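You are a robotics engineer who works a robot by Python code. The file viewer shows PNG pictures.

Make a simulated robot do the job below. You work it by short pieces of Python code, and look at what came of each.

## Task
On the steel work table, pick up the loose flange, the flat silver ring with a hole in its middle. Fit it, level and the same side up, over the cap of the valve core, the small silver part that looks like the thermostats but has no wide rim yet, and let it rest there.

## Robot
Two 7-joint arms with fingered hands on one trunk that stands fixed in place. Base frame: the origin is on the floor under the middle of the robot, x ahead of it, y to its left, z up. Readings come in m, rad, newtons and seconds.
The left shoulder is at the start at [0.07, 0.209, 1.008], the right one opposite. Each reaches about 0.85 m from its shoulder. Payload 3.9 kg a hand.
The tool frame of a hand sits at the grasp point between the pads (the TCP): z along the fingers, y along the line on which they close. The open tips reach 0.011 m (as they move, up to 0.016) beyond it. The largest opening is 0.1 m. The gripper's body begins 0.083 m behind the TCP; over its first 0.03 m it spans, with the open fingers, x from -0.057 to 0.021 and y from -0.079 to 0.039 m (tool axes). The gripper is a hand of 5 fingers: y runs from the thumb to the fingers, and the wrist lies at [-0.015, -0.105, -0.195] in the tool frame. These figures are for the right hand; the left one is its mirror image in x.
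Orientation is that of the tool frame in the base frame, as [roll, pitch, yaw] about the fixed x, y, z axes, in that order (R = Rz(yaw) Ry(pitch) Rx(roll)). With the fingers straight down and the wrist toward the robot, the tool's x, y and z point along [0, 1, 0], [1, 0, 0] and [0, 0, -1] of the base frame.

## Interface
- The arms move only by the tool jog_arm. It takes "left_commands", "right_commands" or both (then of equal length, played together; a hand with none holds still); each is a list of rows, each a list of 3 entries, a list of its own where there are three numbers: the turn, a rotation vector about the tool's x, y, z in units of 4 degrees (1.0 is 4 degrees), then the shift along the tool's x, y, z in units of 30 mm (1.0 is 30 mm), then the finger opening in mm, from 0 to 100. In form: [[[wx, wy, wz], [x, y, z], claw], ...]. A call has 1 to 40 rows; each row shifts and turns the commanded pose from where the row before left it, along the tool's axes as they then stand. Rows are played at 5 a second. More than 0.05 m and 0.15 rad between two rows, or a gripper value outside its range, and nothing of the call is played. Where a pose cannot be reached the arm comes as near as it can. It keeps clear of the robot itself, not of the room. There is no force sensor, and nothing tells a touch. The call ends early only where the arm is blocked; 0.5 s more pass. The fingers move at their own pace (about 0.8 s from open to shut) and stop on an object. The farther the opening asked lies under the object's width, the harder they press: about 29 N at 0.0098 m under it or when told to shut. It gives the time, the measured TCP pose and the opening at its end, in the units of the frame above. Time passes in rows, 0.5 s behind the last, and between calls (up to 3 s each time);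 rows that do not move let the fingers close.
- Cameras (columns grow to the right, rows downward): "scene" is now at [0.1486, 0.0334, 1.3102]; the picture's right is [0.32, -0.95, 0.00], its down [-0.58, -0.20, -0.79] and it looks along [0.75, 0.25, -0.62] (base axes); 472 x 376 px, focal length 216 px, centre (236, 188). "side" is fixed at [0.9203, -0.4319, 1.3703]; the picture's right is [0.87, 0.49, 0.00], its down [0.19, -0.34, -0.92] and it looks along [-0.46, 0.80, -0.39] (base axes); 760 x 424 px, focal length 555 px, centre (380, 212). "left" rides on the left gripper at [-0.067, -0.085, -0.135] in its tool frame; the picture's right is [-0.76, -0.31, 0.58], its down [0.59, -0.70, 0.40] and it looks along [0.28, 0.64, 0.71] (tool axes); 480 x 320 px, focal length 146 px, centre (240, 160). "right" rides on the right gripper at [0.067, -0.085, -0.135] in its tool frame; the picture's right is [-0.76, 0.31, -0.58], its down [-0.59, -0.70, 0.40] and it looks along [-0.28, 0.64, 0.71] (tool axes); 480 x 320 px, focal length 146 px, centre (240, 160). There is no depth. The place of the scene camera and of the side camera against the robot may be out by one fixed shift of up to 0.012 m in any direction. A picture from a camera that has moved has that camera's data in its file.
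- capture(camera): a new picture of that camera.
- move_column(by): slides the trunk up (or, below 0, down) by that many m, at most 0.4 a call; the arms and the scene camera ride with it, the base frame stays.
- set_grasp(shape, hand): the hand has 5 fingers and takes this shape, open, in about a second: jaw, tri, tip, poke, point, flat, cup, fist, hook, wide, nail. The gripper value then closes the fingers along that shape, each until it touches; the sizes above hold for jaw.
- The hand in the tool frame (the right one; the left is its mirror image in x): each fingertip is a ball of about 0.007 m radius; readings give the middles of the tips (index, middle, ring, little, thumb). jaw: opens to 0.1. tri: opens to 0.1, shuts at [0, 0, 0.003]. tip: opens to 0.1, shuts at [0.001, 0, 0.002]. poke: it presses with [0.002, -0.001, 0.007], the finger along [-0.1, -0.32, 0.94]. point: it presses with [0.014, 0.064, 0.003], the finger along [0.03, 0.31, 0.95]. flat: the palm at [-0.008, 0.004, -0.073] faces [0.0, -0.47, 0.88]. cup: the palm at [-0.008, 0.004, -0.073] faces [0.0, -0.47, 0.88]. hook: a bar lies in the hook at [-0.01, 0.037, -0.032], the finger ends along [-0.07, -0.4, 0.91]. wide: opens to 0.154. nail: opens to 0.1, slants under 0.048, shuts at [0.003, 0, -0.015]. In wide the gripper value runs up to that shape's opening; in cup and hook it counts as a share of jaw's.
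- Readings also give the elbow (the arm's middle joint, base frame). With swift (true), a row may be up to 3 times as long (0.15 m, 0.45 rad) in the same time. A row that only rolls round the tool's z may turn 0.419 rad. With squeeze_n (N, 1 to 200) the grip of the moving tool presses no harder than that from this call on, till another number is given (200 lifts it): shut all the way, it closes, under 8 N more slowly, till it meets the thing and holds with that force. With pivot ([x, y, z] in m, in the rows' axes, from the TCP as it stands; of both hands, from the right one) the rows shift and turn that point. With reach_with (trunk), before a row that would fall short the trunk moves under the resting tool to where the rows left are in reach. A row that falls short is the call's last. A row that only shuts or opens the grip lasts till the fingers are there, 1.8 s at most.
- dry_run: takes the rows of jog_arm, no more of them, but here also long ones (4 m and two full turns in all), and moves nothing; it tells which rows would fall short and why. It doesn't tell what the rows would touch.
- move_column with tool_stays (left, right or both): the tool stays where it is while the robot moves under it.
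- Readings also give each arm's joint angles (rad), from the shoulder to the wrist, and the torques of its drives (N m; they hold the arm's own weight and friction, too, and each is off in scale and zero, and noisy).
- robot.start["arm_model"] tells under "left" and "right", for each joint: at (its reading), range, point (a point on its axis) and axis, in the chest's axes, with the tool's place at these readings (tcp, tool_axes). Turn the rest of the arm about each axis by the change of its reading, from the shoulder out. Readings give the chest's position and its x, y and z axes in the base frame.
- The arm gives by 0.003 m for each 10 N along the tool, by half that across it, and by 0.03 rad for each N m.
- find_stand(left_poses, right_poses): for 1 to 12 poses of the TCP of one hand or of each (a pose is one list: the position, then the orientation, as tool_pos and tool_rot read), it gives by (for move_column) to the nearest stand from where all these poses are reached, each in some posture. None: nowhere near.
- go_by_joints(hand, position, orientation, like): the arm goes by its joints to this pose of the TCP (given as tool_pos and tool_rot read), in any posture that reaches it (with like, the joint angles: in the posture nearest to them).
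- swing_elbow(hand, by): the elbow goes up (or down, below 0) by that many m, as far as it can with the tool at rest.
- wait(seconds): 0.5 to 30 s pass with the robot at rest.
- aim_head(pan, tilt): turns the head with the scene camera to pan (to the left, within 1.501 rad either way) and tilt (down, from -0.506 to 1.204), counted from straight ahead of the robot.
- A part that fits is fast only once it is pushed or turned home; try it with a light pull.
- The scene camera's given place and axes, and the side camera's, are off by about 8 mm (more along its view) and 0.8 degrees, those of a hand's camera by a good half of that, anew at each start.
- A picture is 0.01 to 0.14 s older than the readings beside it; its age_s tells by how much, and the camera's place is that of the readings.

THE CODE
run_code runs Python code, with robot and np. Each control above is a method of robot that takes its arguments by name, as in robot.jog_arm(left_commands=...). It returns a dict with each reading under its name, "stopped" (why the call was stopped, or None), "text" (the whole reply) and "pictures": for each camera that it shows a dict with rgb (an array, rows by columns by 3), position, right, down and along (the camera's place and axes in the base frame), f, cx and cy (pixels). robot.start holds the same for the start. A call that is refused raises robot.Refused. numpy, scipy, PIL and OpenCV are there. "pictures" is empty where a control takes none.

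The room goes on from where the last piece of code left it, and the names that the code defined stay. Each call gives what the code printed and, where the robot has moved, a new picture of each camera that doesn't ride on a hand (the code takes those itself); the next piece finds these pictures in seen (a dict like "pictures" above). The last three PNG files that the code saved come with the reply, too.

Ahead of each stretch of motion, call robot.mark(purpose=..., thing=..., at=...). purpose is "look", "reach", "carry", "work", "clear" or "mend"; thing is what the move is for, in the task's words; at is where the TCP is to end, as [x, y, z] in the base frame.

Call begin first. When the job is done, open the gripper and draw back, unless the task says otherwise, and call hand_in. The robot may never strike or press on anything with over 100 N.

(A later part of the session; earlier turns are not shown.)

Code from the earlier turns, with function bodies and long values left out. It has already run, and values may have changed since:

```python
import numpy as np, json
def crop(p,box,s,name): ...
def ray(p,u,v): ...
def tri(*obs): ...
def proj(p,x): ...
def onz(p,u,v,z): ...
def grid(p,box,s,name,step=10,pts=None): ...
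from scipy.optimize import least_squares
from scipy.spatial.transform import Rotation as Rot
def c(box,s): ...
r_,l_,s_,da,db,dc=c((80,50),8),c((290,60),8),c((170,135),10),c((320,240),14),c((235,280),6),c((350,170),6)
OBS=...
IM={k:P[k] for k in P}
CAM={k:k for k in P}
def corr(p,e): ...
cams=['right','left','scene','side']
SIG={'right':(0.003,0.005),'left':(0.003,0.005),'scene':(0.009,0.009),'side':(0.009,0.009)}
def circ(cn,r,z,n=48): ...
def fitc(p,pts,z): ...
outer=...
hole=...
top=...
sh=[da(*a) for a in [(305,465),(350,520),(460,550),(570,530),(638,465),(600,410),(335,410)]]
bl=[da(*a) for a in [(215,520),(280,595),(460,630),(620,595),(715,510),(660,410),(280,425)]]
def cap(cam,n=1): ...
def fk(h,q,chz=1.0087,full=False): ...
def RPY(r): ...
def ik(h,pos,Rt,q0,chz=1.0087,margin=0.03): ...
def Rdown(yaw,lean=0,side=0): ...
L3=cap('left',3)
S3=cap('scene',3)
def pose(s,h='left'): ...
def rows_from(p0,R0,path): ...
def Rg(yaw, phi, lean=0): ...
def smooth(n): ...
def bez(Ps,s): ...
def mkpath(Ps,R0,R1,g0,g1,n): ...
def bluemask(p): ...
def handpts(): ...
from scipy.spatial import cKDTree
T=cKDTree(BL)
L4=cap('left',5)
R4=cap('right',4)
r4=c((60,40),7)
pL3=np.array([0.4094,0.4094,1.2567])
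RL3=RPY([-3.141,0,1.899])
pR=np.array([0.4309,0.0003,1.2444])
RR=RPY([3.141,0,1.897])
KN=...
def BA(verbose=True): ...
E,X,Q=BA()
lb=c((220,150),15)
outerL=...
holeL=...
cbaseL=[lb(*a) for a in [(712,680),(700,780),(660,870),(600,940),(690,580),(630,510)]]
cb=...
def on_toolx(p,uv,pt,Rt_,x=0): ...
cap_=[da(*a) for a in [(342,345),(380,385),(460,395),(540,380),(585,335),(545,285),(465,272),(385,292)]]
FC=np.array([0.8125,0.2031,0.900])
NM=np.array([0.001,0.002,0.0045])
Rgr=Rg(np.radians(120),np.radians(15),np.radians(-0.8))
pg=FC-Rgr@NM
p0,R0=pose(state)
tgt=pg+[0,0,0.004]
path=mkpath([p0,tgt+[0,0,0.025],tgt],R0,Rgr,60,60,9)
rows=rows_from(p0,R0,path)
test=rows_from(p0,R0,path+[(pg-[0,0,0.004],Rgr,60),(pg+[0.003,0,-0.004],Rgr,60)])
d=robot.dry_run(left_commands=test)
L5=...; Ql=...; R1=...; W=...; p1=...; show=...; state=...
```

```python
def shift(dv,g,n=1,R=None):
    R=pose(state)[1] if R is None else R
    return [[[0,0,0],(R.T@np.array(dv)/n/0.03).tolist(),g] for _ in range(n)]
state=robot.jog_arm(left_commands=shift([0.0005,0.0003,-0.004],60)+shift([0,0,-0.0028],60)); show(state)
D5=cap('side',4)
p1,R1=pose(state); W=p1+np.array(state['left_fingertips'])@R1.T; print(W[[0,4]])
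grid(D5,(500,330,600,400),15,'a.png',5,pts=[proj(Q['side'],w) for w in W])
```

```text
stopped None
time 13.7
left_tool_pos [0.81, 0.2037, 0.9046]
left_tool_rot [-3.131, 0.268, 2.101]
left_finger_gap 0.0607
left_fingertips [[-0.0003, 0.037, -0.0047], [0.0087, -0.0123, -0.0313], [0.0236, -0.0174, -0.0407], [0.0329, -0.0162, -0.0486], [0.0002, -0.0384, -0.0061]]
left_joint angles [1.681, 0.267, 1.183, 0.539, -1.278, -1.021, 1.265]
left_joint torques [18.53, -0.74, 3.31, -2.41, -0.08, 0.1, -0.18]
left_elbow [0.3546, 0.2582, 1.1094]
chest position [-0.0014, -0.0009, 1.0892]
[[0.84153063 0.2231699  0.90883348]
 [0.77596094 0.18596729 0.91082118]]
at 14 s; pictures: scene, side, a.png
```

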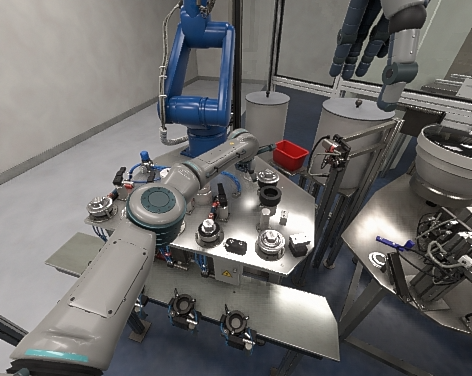

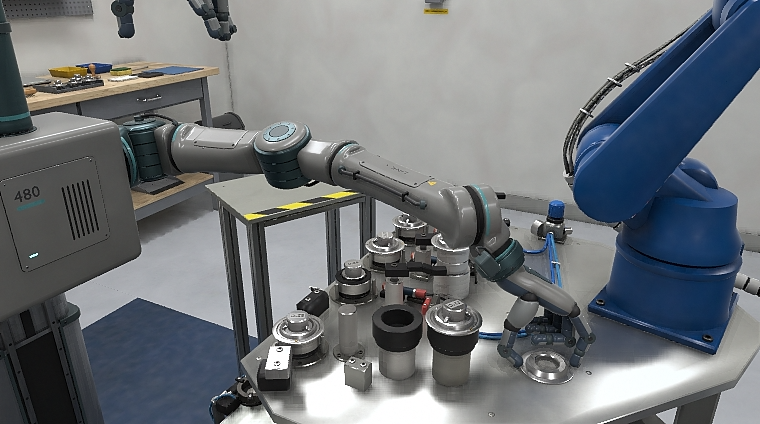

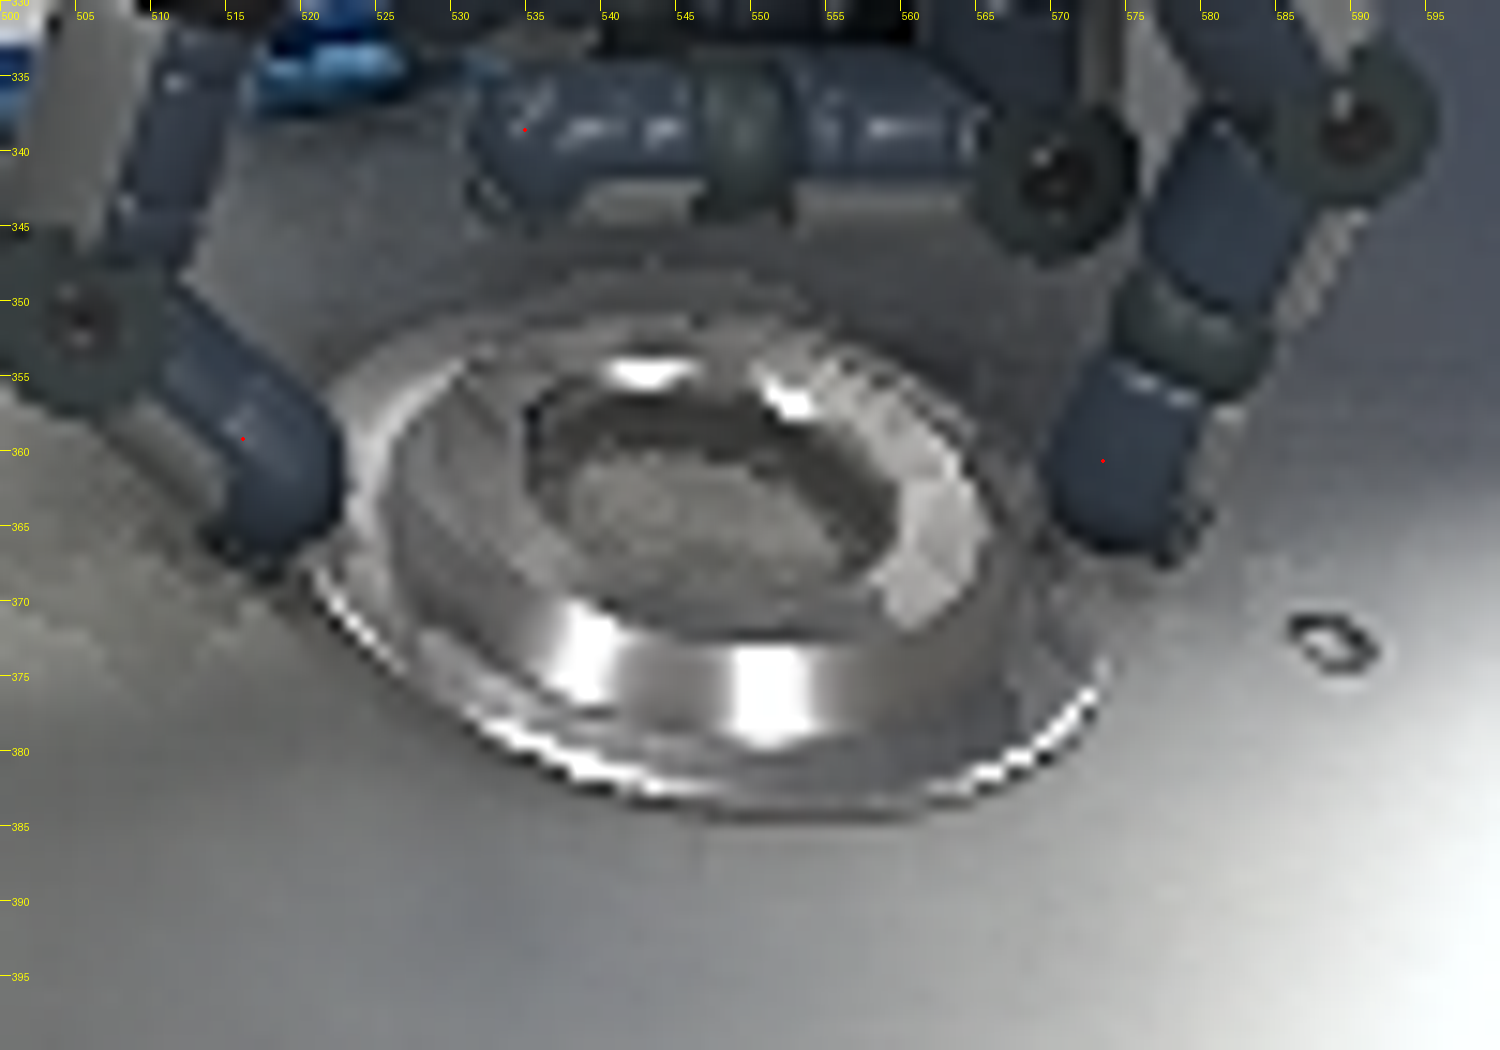

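```python
state=robot.jog_arm(left_commands=[[[0,0,0],[0,0,0],0]],squeeze_n=5); show(state)
def look(sbox=(500,320,600,400),s=14,lbox=(200,140,290,240)):
    global D5,L5,W,p1,R1,Ql
    D5=cap('side',4); L5=cap('left',4)
    p1,R1=pose(state); W=p1+np.array(state['left_fingertips'])@R1.T; print(W[[0,4]].round(4))
    grid(D5,sbox,s,'a.png',5,pts=[proj(Q['side'],w) for w in W])
    Ql=corr(L5,E['left']); grid(L5,lbox,12,'b.png',5,pts=[proj(Ql,w) for w in W])
look()
```

```text
stopped None
time 14.5
left_tool_pos [0.8104, 0.2018, 0.9005]
left_tool_rot [-3.131, 0.265, 2.099]
left_finger_gap 0.055
left_fingertips [[0.0, 0.0351, -0.0096], [0.0074, -0.013, -0.0326], [0.023, -0.0173, -0.0417], [0.0331, -0.0161, -0.0504], [-0.0011, -0.036, -0.0088]]
left_joint angles [1.677, 0.267, 1.182, 0.539, -1.279, -1.019, 1.265]
left_joint torques [22.2, 0.14, 3.49, -2.5, -0.27, 0.33, -0.02]
left_elbow [0.3546, 0.2582, 1.1094]
chest position [-0.001, -0.0007, 1.0891]
[[0.8396 0.2216 0.9094]
 [0.7787 0.1849 0.9096]]
at 14 s; pictures: scene, side, a.png, b.png
```

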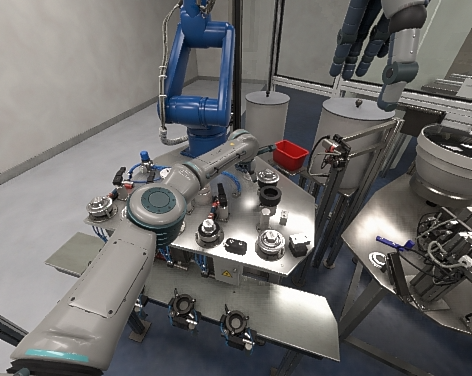

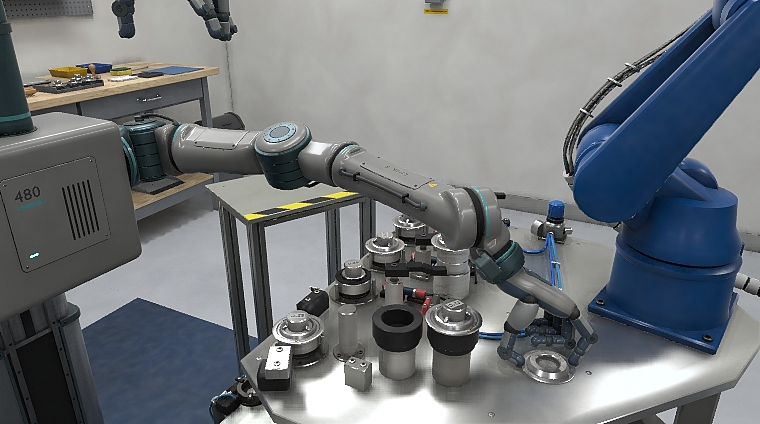

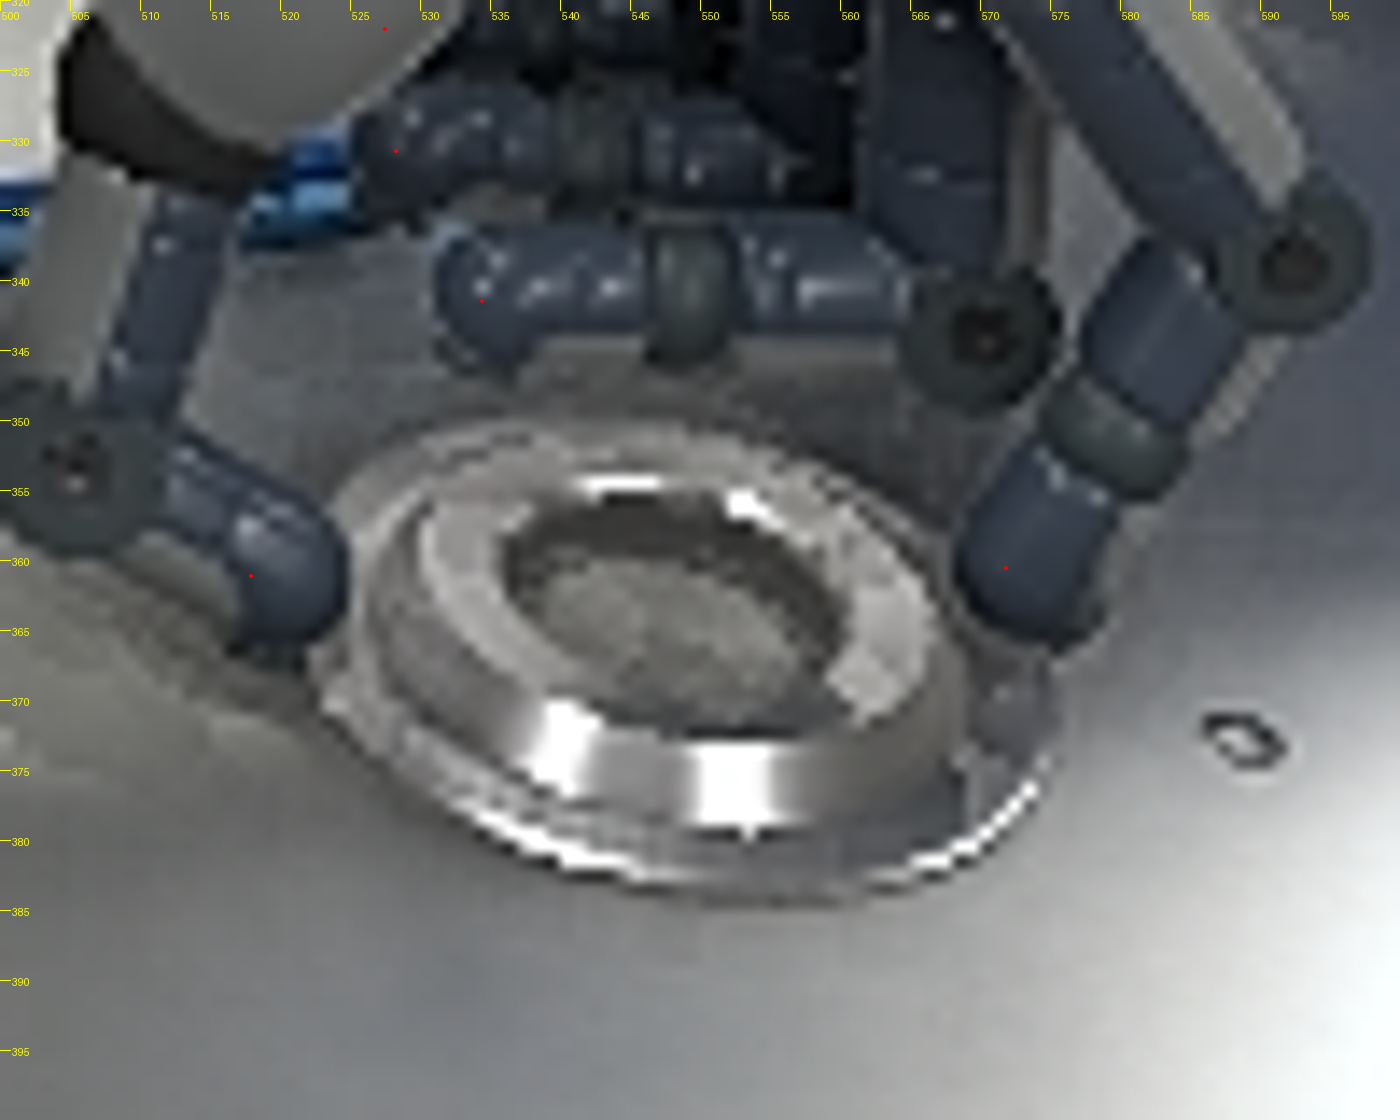

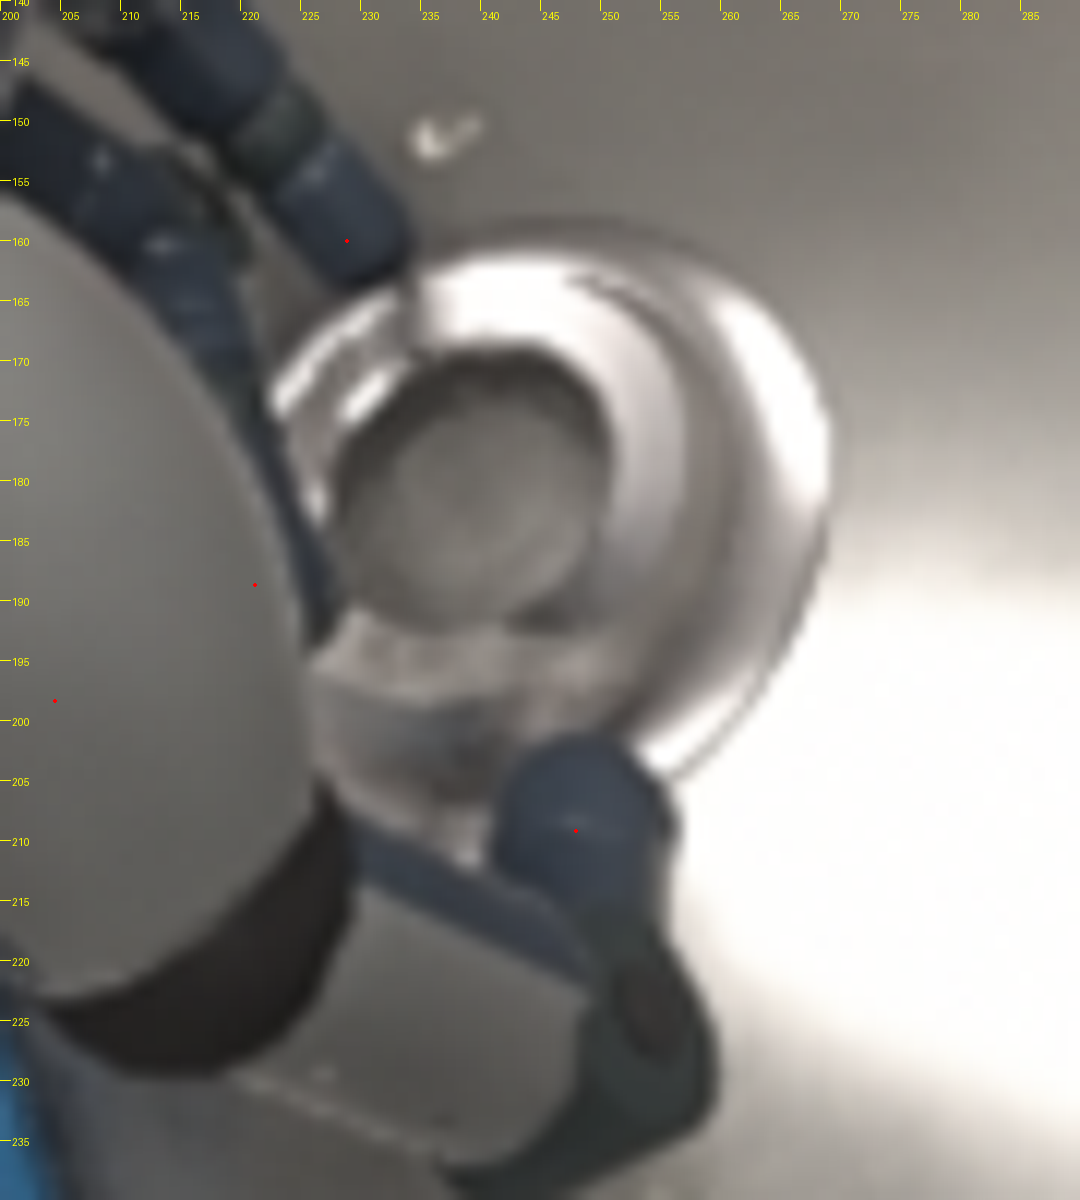

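```python
robot.mark(purpose="carry",thing="loose flange",at=[0.8104,0.2018,0.9245])
state=robot.jog_arm(left_commands=shift([0,0,0.024],0,3)); show(state)
look((500,310,600,400))
```

```text
stopped None
time 15.6
left_tool_pos [0.81, 0.2016, 0.926]
left_tool_rot [-3.129, 0.263, 2.1]
left_finger_gap 0.055
left_fingertips [[0.0, 0.0351, -0.0096], [0.0088, -0.0162, -0.0447], [0.0234, -0.0193, -0.0522], [0.0318, -0.0168, -0.0606], [-0.0003, -0.0359, -0.0093]]
left_joint angles [1.712, 0.26, 1.187, 0.527, -1.246, -1.065, 1.257]
left_joint torques [22.37, -1.07, 3.85, -3.44, -0.31, 0.5, -0.01]
left_elbow [0.3547, 0.2556, 1.1198]
chest position [0.0005, -0.0005, 1.0881]
[[0.8392 0.2214 0.9348]
 [0.778  0.1855 0.9355]]
at 16 s; pictures: scene, side, a.png, b.png
```

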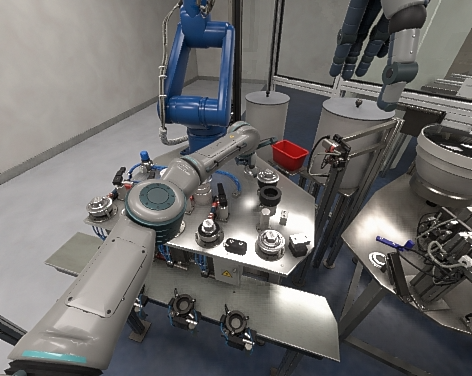

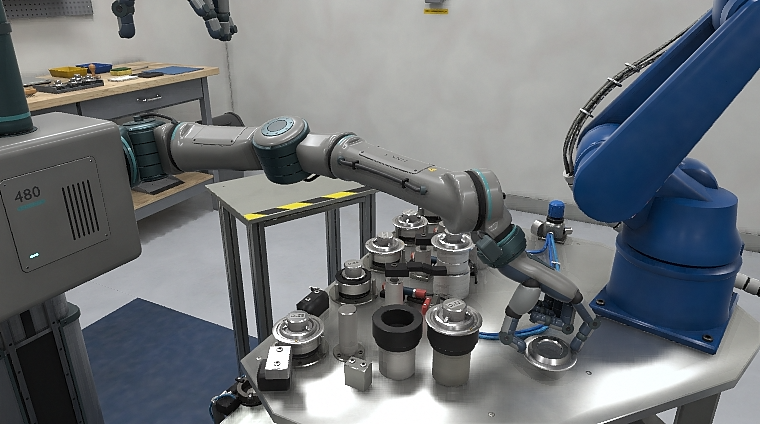

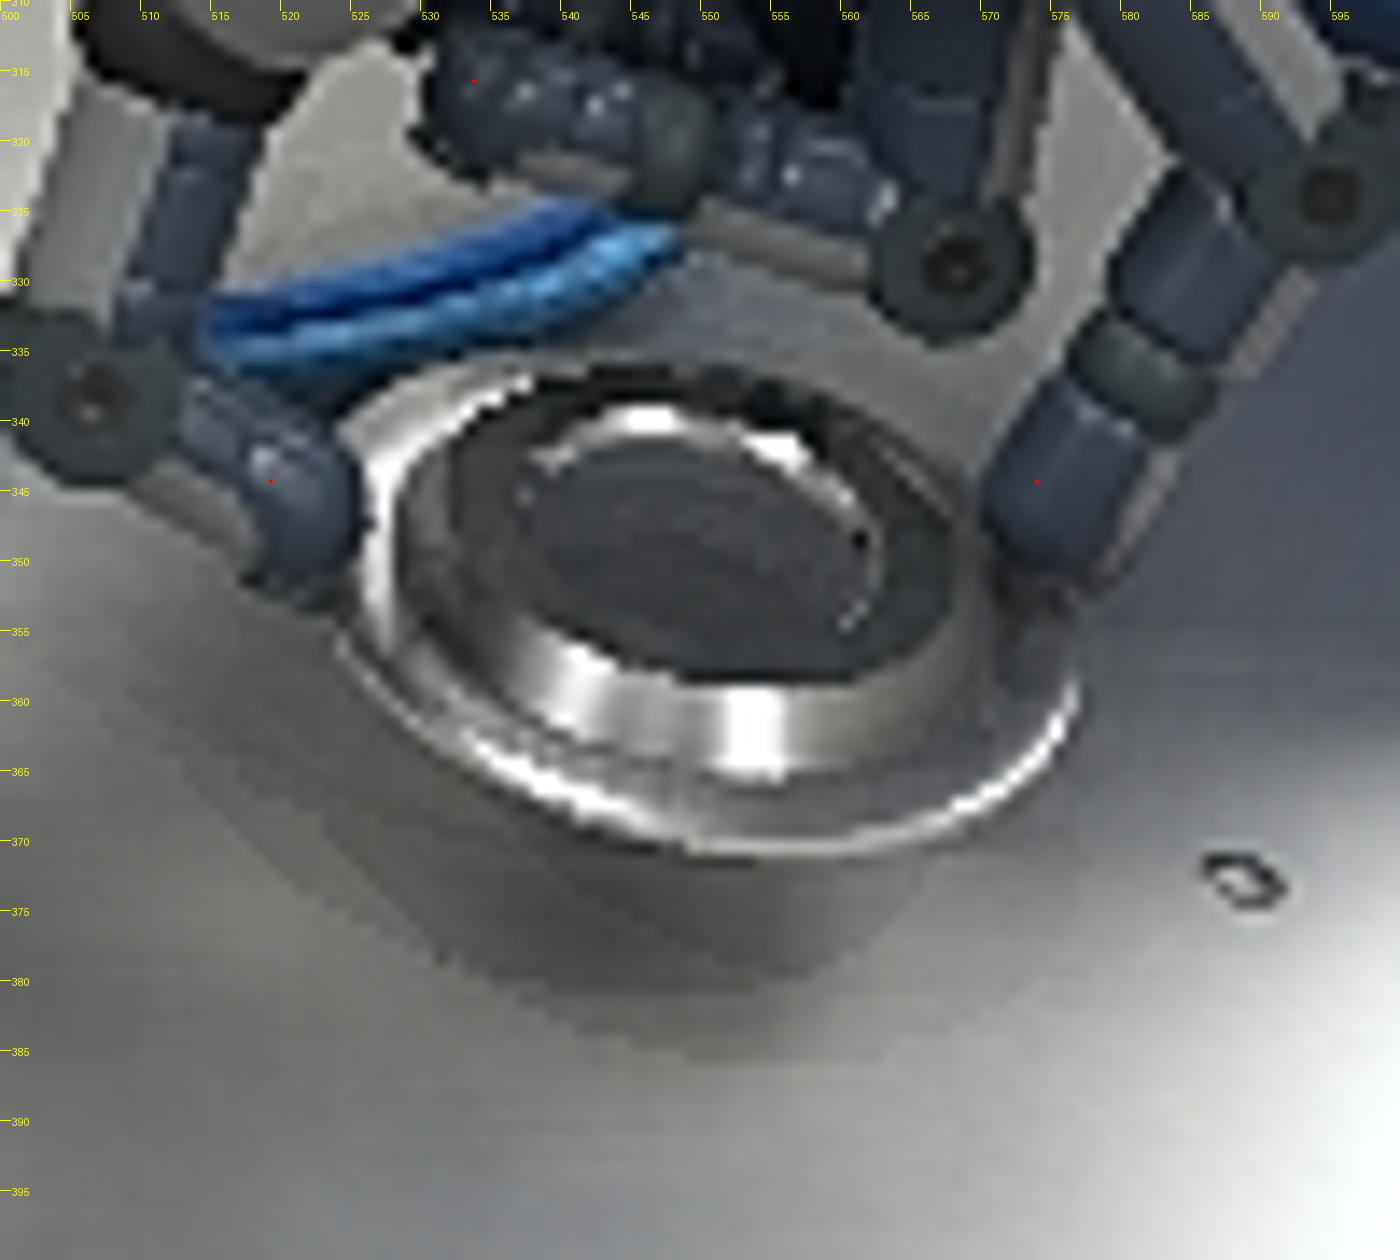

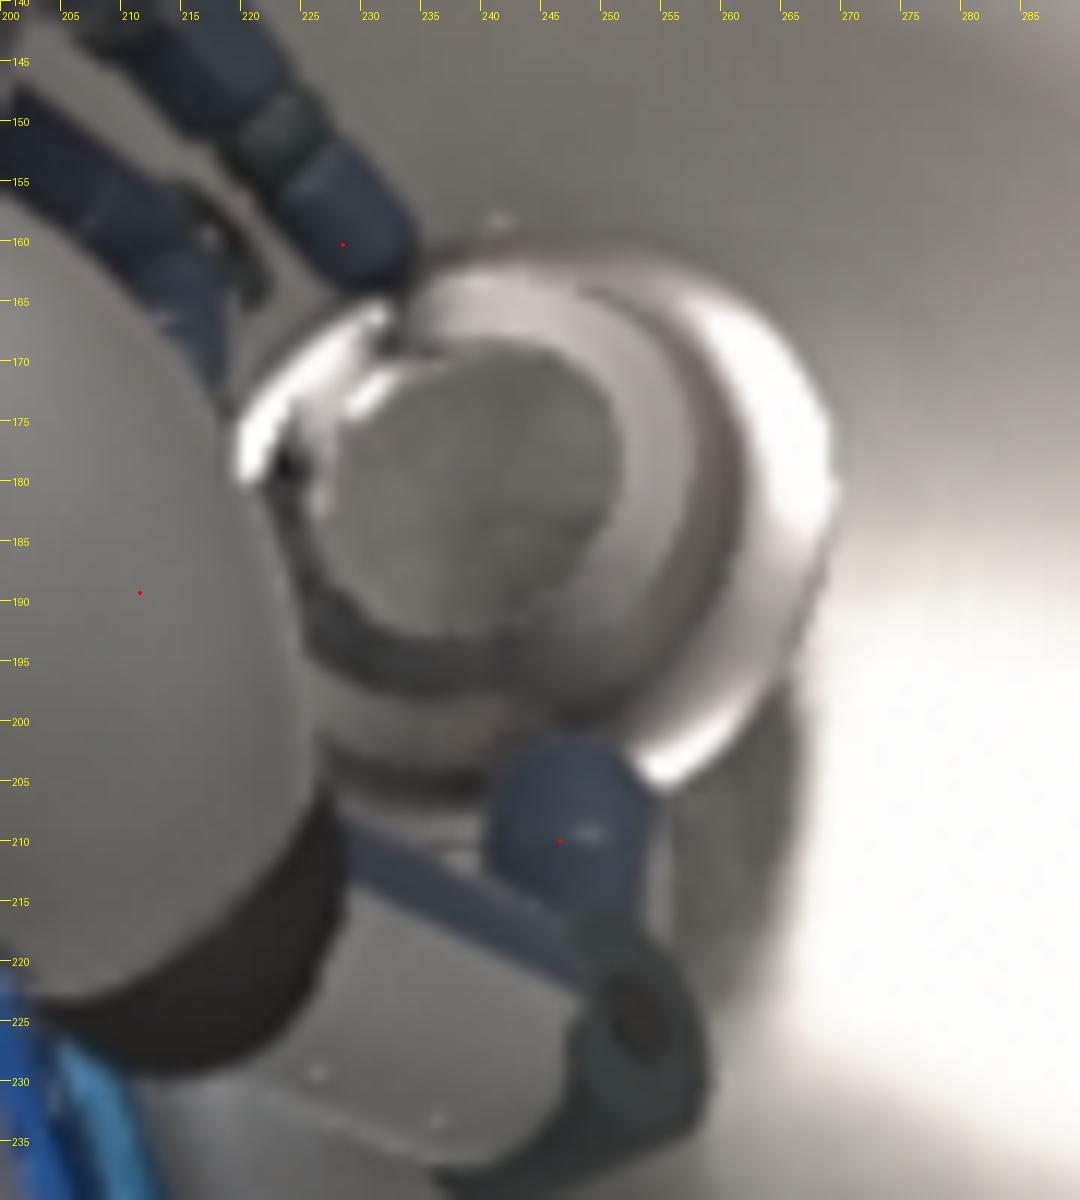

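```python
def fit_flange(obs,c0,fix_tilt=False):
    # obs: list of (picture, pts, radius, height)
    def f(x):
        Rf=Rot.from_rotvec([x[3],x[4],0]).as_matrix(); n=Rf[:,2]; r=[]
        for p,pts,rad,h in obs:
            a=np.linspace(0,2*np.pi,720,endpoint=False)
            C=x[:3]+(np.c_[rad*np.cos(a),rad*np.sin(a),np.full(720,h)])@Rf.T
            d=C-p['position']; z=d@p['along']; U=np.c_[p['cx']+p['f']*(d@p['right'])/z,p['cy']+p['f']*(d@p['down'])/z]
            for uv in pts:
                i=np.argmin(((U-uv)**2).sum(1)); t=U[(i+1)%720]-U[i-1]; t/=np.linalg.norm(t); e=np.array(uv)-U[i]
                r.append(e[0]*t[1]-e[1]*t[0])
        if fix_tilt: r+=[x[3]*1000,x[4]*1000]
        return np.array(r)
    s=least_squares(f,np.r_[c0,0,0],diff_step=None,x_scale=[.001,.001,.001,.02,.02],jac='3-point')
    return s.x,np.sqrt(np.mean(s.fun**2))
sc=c((500,310),14); lc=c((200,140),12)
so=[sc(*a) for a in [(338,640),(400,710),(480,770),(600,825),(700,850),(800,856),(900,845),(1000,800),(1060,745),(1082,690),(340,425),(400,385),(480,358)]]
stp=[sc(*a) for a in [(530,615),(600,660),(700,683),(780,688),(860,680),(920,645),(955,570),(450,470)]]
lo_=[lc(*a) for a in [(838,480),(828,410),(780,325),(700,262),(600,237),(500,243),(830,560),(800,650),(740,735),(680,785),(300,345),(245,410)]]
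lh=[lc(*a) for a in [(480,337),(560,352),(605,395),(624,470),(605,545),(550,605),(490,633),(430,638),(370,612),(333,555),(335,460)]]
oS=[(Q['side'],so,0.0353,0.0013),(Q['side'],stp,0.0229,0.009)]; oL=[(Ql,lo_,0.0353,0.0013),(Ql,lh,0.016,0.009)]
for nm,o in (('both',oS+oL),('side',oS),('left',oL)):
    x,e=fit_flange(o,[0.812,0.203,0.925]); print(nm,x[:3].round(4),np.degrees(x[3:]).round(1),round(e,2),'tool',(R1.T@(x[:3]-p1)).round(4))
x,e=fit_flange(oS+oL,[0.812,0.203,0.925]); FT=R1.T@(x[:3]-p1); NT=R1.T@Rot.from_rotvec([x[3],x[4],0]).as_matrix()[:,2]; print(FT,NT)
# pins around the core
rr=c((80,50),8)
print('pin a',tri((Q['right'],*rr(485,803)),(Q['side'],*da(232,620)),(Q['left'],*l_(795,920))))
print('pin b',tri((Q['right'],*rr(338,680)),(Q['left'],*l_(578,990)),(Q['scene'],*s_(222,757))))
print('pin c',tri((Q['side'],*da(752,560)),(Q['left'],*l_(572,830))))
print('orange',tri((Q['right'],*rr(545,645)),(Q['left'],*l_(510,800)),(Q['scene'],*s_(393,590))))
print('clamp tip',tri((Q['right'],*rr(780,487)),(Q['left'],*l_(365,528)),(Q['scene'],*s_(487,265))))
print('clamp back',onz(Q['side'],*dc(212,565),X['cl4'][2]))
```

```text
both [0.8121 0.2023 0.9232] [0.8 2.9] 0.38 tool [0.0003 0.0022 0.0028]
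side [0.8117 0.2097 0.9192] [3.6 2.3] 0.17 tool [0.0077 0.0056 0.0049]
left [0.8129 0.2029 0.9211] [1.  1.1] 0.28 tool [0.0009 0.0033 0.0048]
[0.00025015 0.00220839 0.00279965] [-0.2958583   0.02464773 -0.9549138 ]
pin a (array([0.47993393, 0.20359422, 0.92861095]), [0.003117671178989689, 0.0010266591221091744, 0.0027673060083317227])
pin b (array([0.4700109 , 0.26134683, 0.93126223]), [0.001015605242884903, 0.00043696861139083345, 0.0008393336674401762])
pin c (array([0.52275633, 0.24361683, 0.92954869]), [0.0011067689144142556, 0.0011067689144144478])
orange (array([0.53883394, 0.25141611, 0.92919647]), [0.0030568243858443075, 0.0029132013097751823, 0.004132846635692482])
clamp tip (array([0.63619099, 0.26055358, 0.97421837]), [0.000618478978395976, 0.0012818505342228872, 0.000716545454024532])
clamp back [0.55882321 0.21981107 0.97885205]
at 16 s; pictures: none, as the robot has not moved
```

```python
p0,R0=pose(state)
FT=np.array([0.0005,0.0026,0.0034])
CC=np.array([0.4915,0.2348])
Rpl=Rot.from_euler('z',np.radians(12)).as_matrix()@Rot.from_rotvec(np.radians([-1.0,-2.0,0])).as_matrix()@R0
end=np.r_[CC,0.967]-Rpl@FT
path=mkpath([p0,[0.81,0.20,1.04],[0.76,0.205,1.06],[0.54,0.23,1.07],end+[0,0,0.075],end],R0,Rpl,0,0,32)
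def cyl(cn,r,z0,z1): return np.vstack([circ(cn,rr_,z,24) for z in np.arange(z0,z1+1e-6,0.005) for rr_ in (r,r/2)])
OB=np.vstack([cyl([0.707,0.123],0.037,0.95,0.995),cyl([0.707,0.123],0.016,0.995,1.012),cyl([0.626,0.319],0.037,0.95,0.995),cyl([0.626,0.319],0.016,0.995,1.012),
   cyl([0.6425,0.103],0.034,0.95,0.98),cyl([0.484,0.351],0.037,0.93,0.945),cyl([0.484,0.351],0.016,0.945,0.96),cyl([0.562,0.3425],0.016,0.95,0.98),cyl([0.472,0.16],0.02,0.92,0.94)]+[cyl([0.571+0.065*t,0.225+0.035*t],0.016,0.95,0.981) for t in np.linspace(0,1,6)])
T2=cKDTree(OB)
HP=np.array([[0,0.045,0.0],[0,0.07,-0.035],[0,-0.04,0.002],[0,-0.064,-0.018],[0.012,0.035,-0.02],[0.03,0.03,-0.03],[0.05,0.02,-0.04],[-0.067,-0.085,-0.11]]+[(FT+R0.T@(v)).tolist() for v in circ([0,0],0.0355,0,12)])
print([T2.query(p+HP@R.T)[0].min().round(3).item() for p,R,_ in path])
print([T.query(p+handpts()@R.T)[0].min().round(3).item() for p,R,_ in path[:14]])
rows=rows_from(p0,R0,path)
d=robot.dry_run(left_commands=rows_from(p0,R0,path+[(end-[0,0,0.035],Rpl,0)])); print(d['text'])
```

```text
[0.031, 0.031, 0.031, 0.03, 0.029, 0.028, 0.026, 0.028, 0.034, 0.037, 0.039, 0.041, 0.046, 0.05, 0.057, 0.061, 0.058, 0.058, 0.058, 0.06, 0.056, 0.05, 0.043, 0.038, 0.034, 0.031, 0.03, 0.029, 0.03, 0.03, 0.03, 0.03]
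[0.06, 0.058, 0.054, 0.05, 0.043, 0.035, 0.031, 0.028, 0.033, 0.044, 0.056, 0.058, 0.066, 0.081]
every row is in reach
left fingertips at the last pose, as now bent (base frame): [[0.514, 0.259, 0.944], [0.464, 0.238, 0.976], [0.45, 0.248, 0.978], [0.444, 0.257, 0.983], [0.461, 0.211, 0.943]]
at 16 s; pictures: scene, side
```

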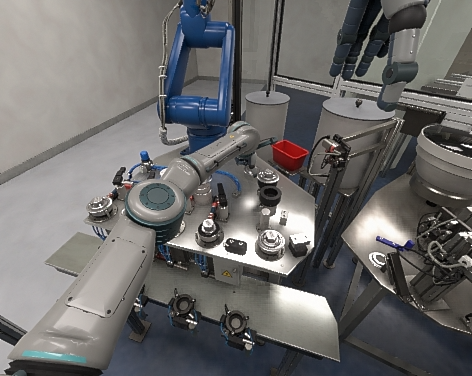

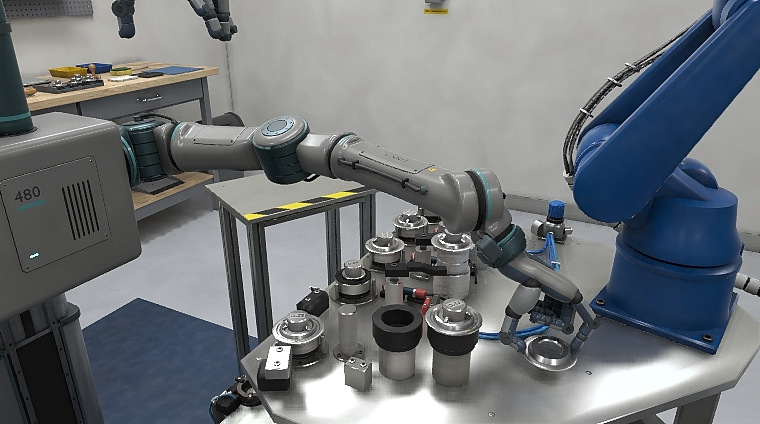

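```python
robot.mark(purpose="carry",thing="loose flange",at=end.round(4).tolist())
state=robot.jog_arm(left_commands=rows); show(state); print(end,Rot.from_matrix(Rpl).as_euler('xyz'))
look((305,215,405,310))
S5=cap('scene',4); R5=cap('right',4)
grid(L5,(0,0,480,320),3,'c.png',20)
```

```text
stopped None
time 22.3
left_tool_pos [0.4891, 0.2328, 0.9701]
left_tool_rot [3.135, 0.296, 2.307]
left_finger_gap 0.0551
left_fingertips [[0.0, 0.0351, -0.0096], [0.0085, -0.0154, -0.047], [0.0232, -0.0192, -0.0533], [0.0318, -0.0168, -0.0606], [-0.0003, -0.0359, -0.0093]]
left_joint angles [2.395, 1.29, 0.935, 2.347, -1.491, -1.696, 2.403]
left_joint torques [9.17, -4.86, 7.39, -1.49, -0.83, -0.19, -0.05]
left_elbow [0.1533, 0.4774, 1.1524]
chest position [0.0006, -0.0004, 1.0884]
[0.48920487 0.23341471 0.97037392] [3.13190185 0.29562404 2.30329503]
[[0.5131 0.2585 0.9795]
 [0.4609 0.2104 0.9789]]
at 22 s; pictures: scene, side, a.png, b.png, c.png
```

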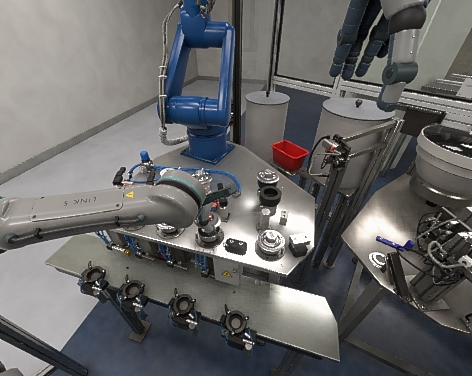

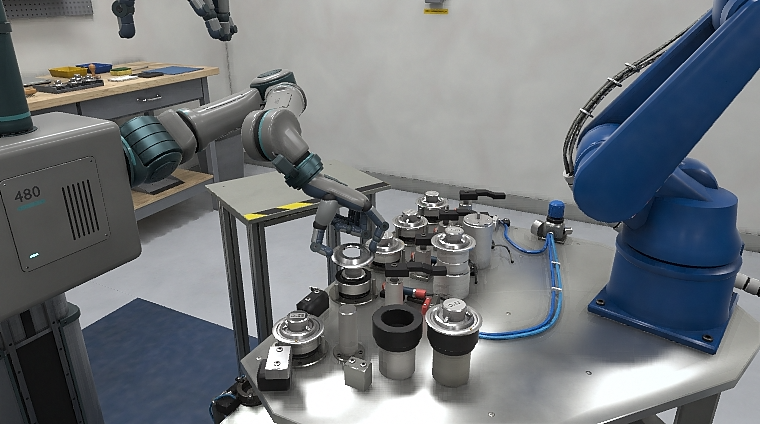

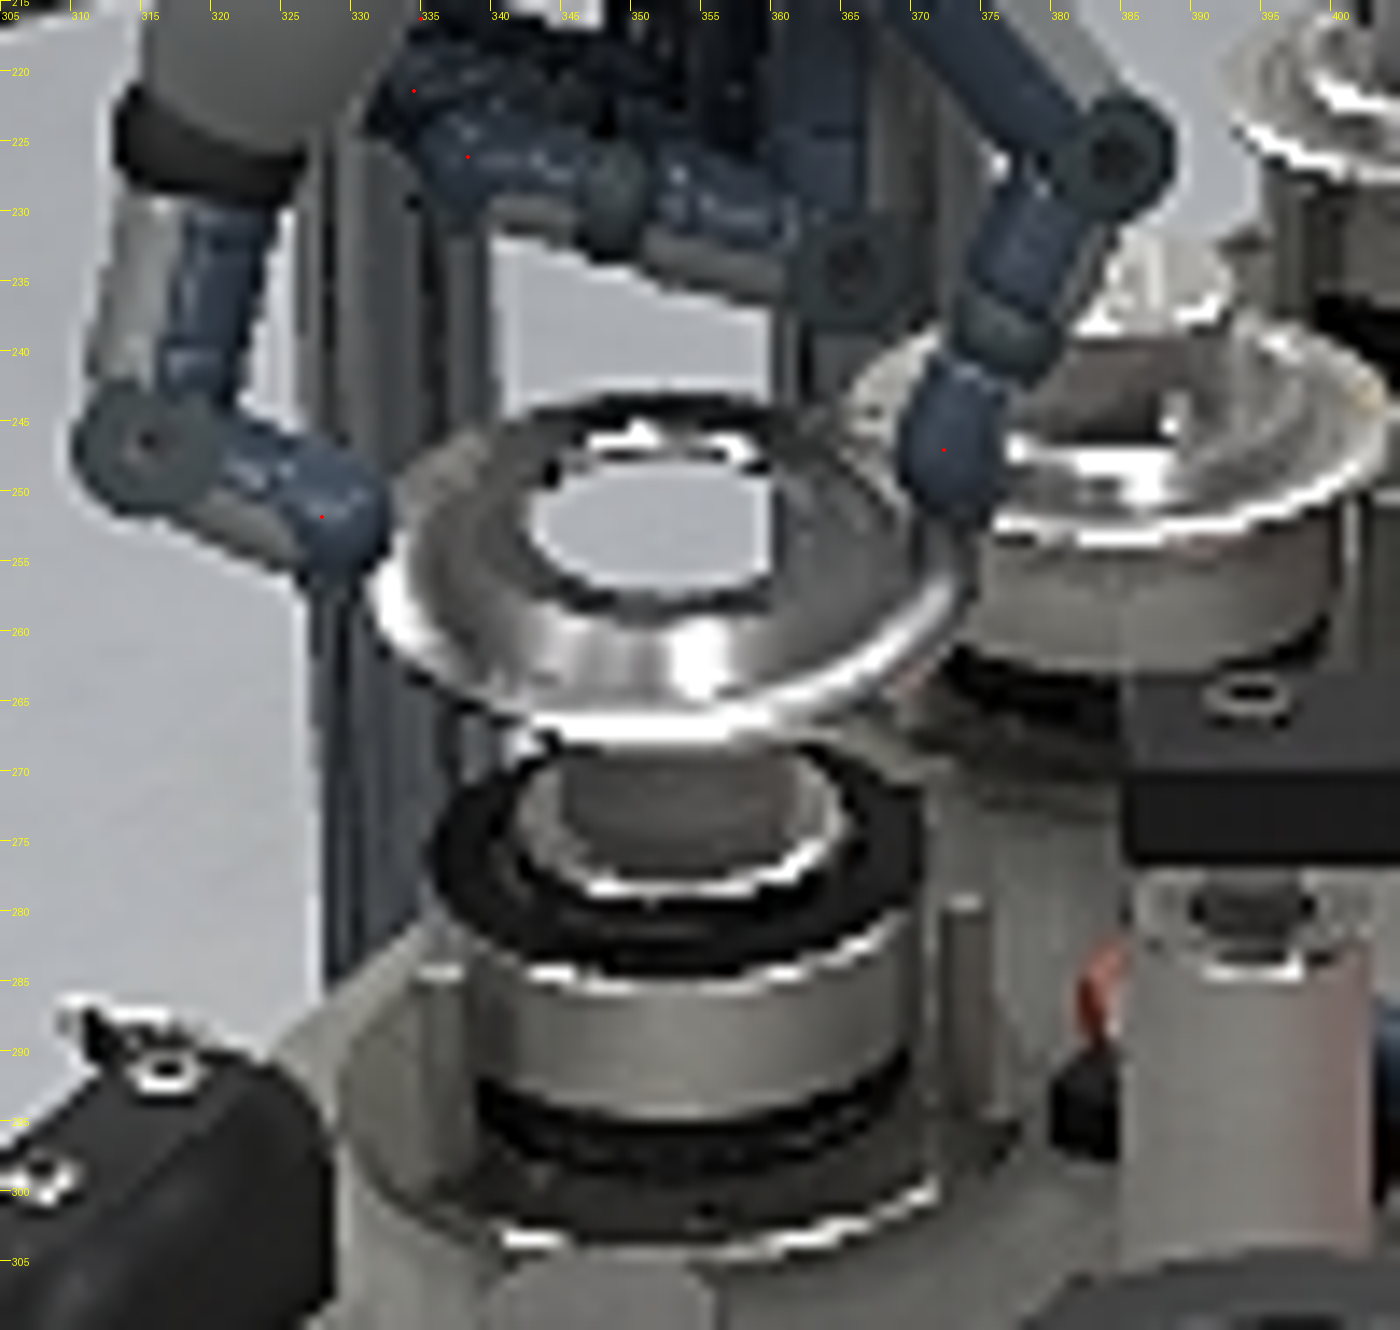

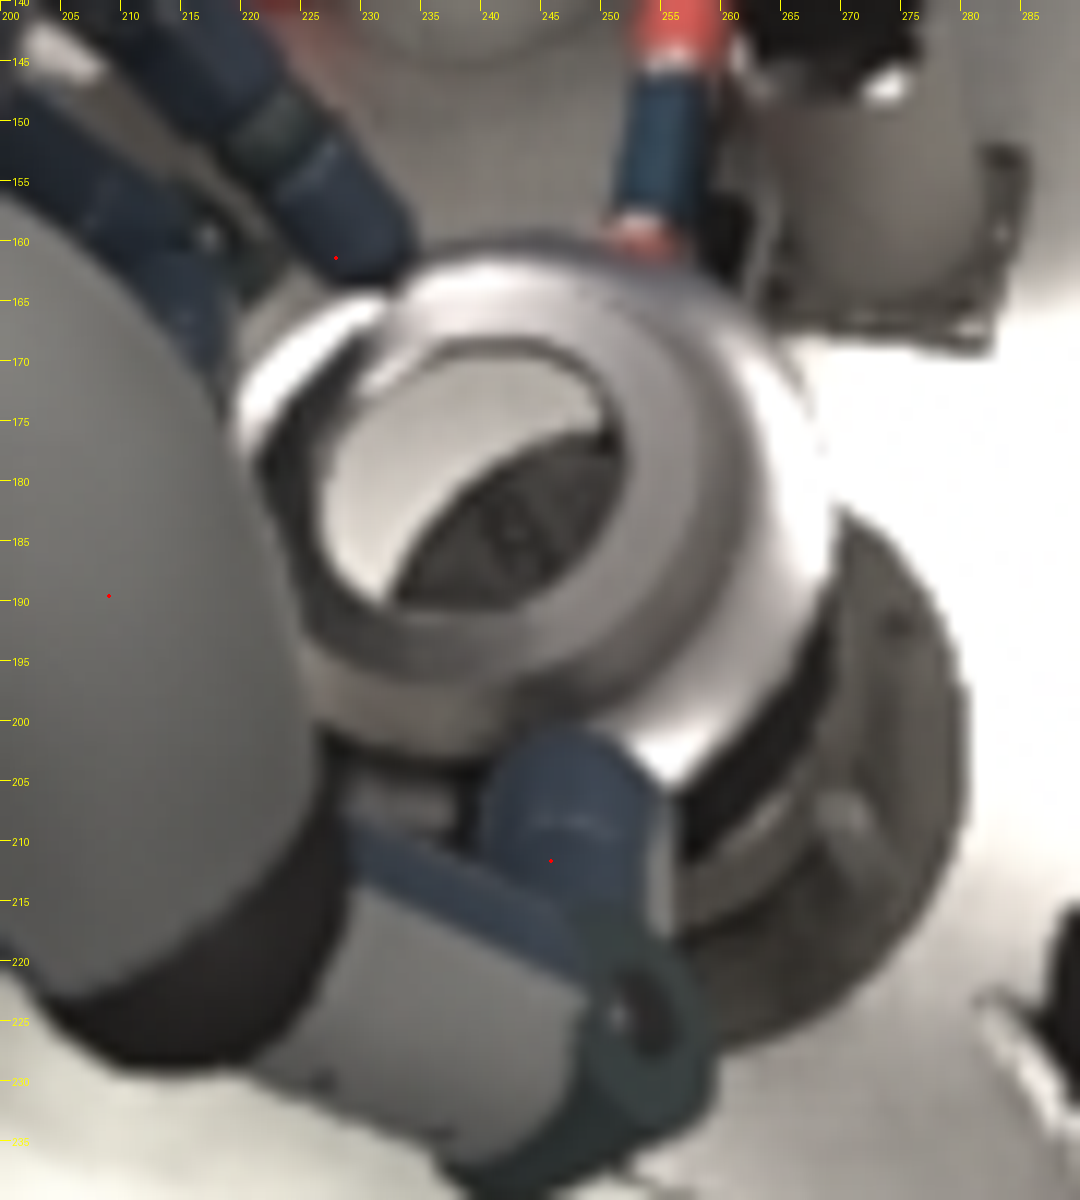

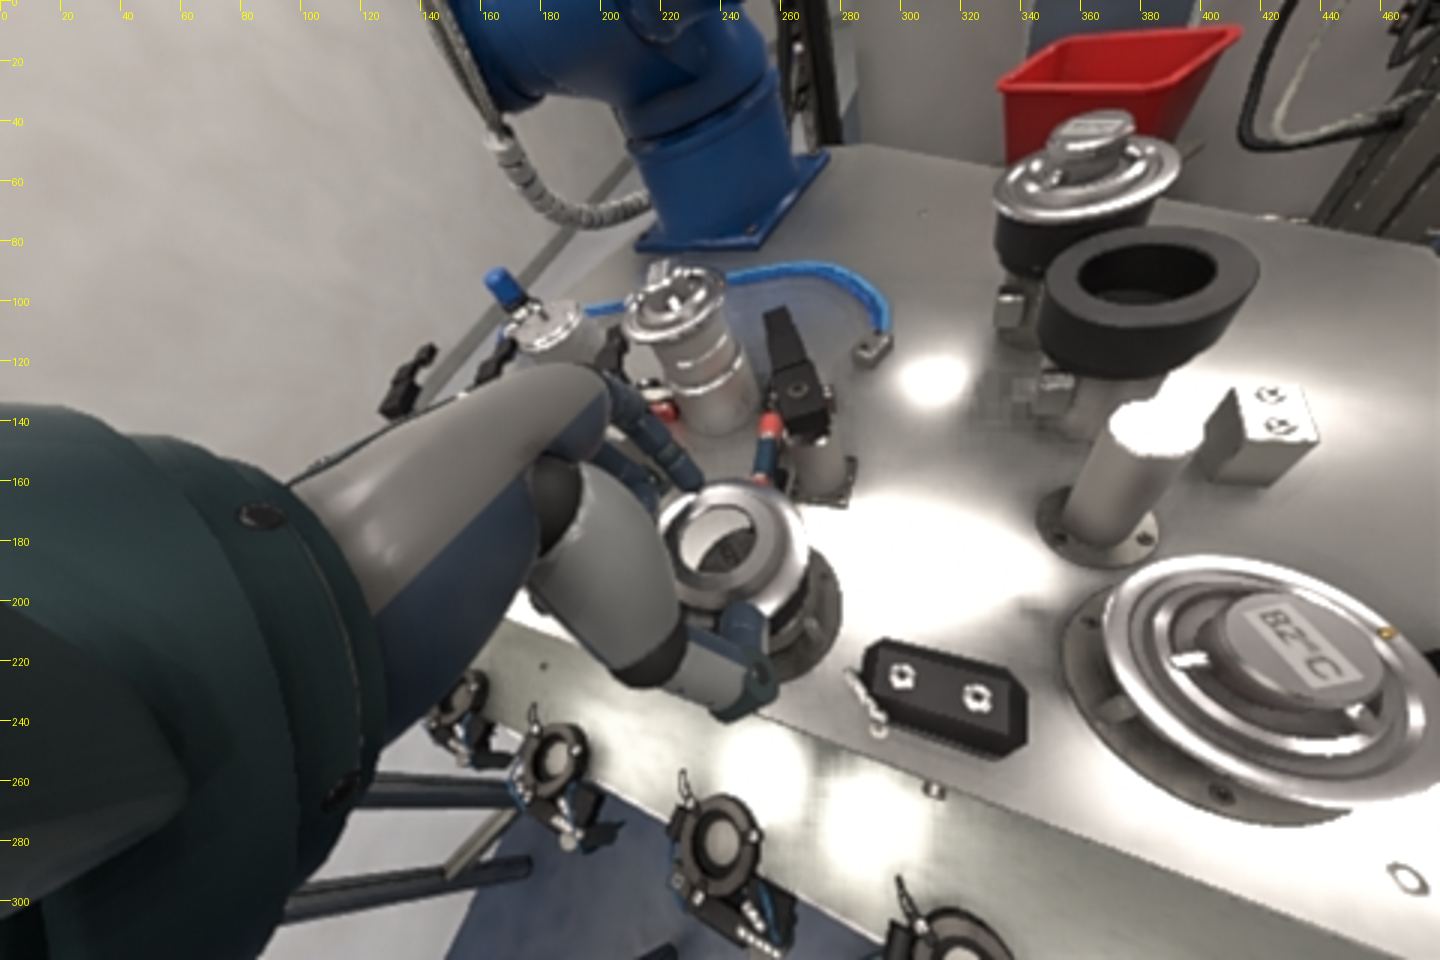

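```python
grid(L5,(255,80,480,310),6,'a.png',10)
grid(S5,(180,200,260,265),18,'b.png',5)
grid(R5,(105,115,185,195),16,'c.png',5)
print(L5['position'],p1+R1@[-0.067,-0.085,-0.135])
```

```text
[0.4432 0.1572 1.1174] [0.44215561 0.15669749 1.11823383]
at 22 s; pictures: a.png, b.png, c.png
```

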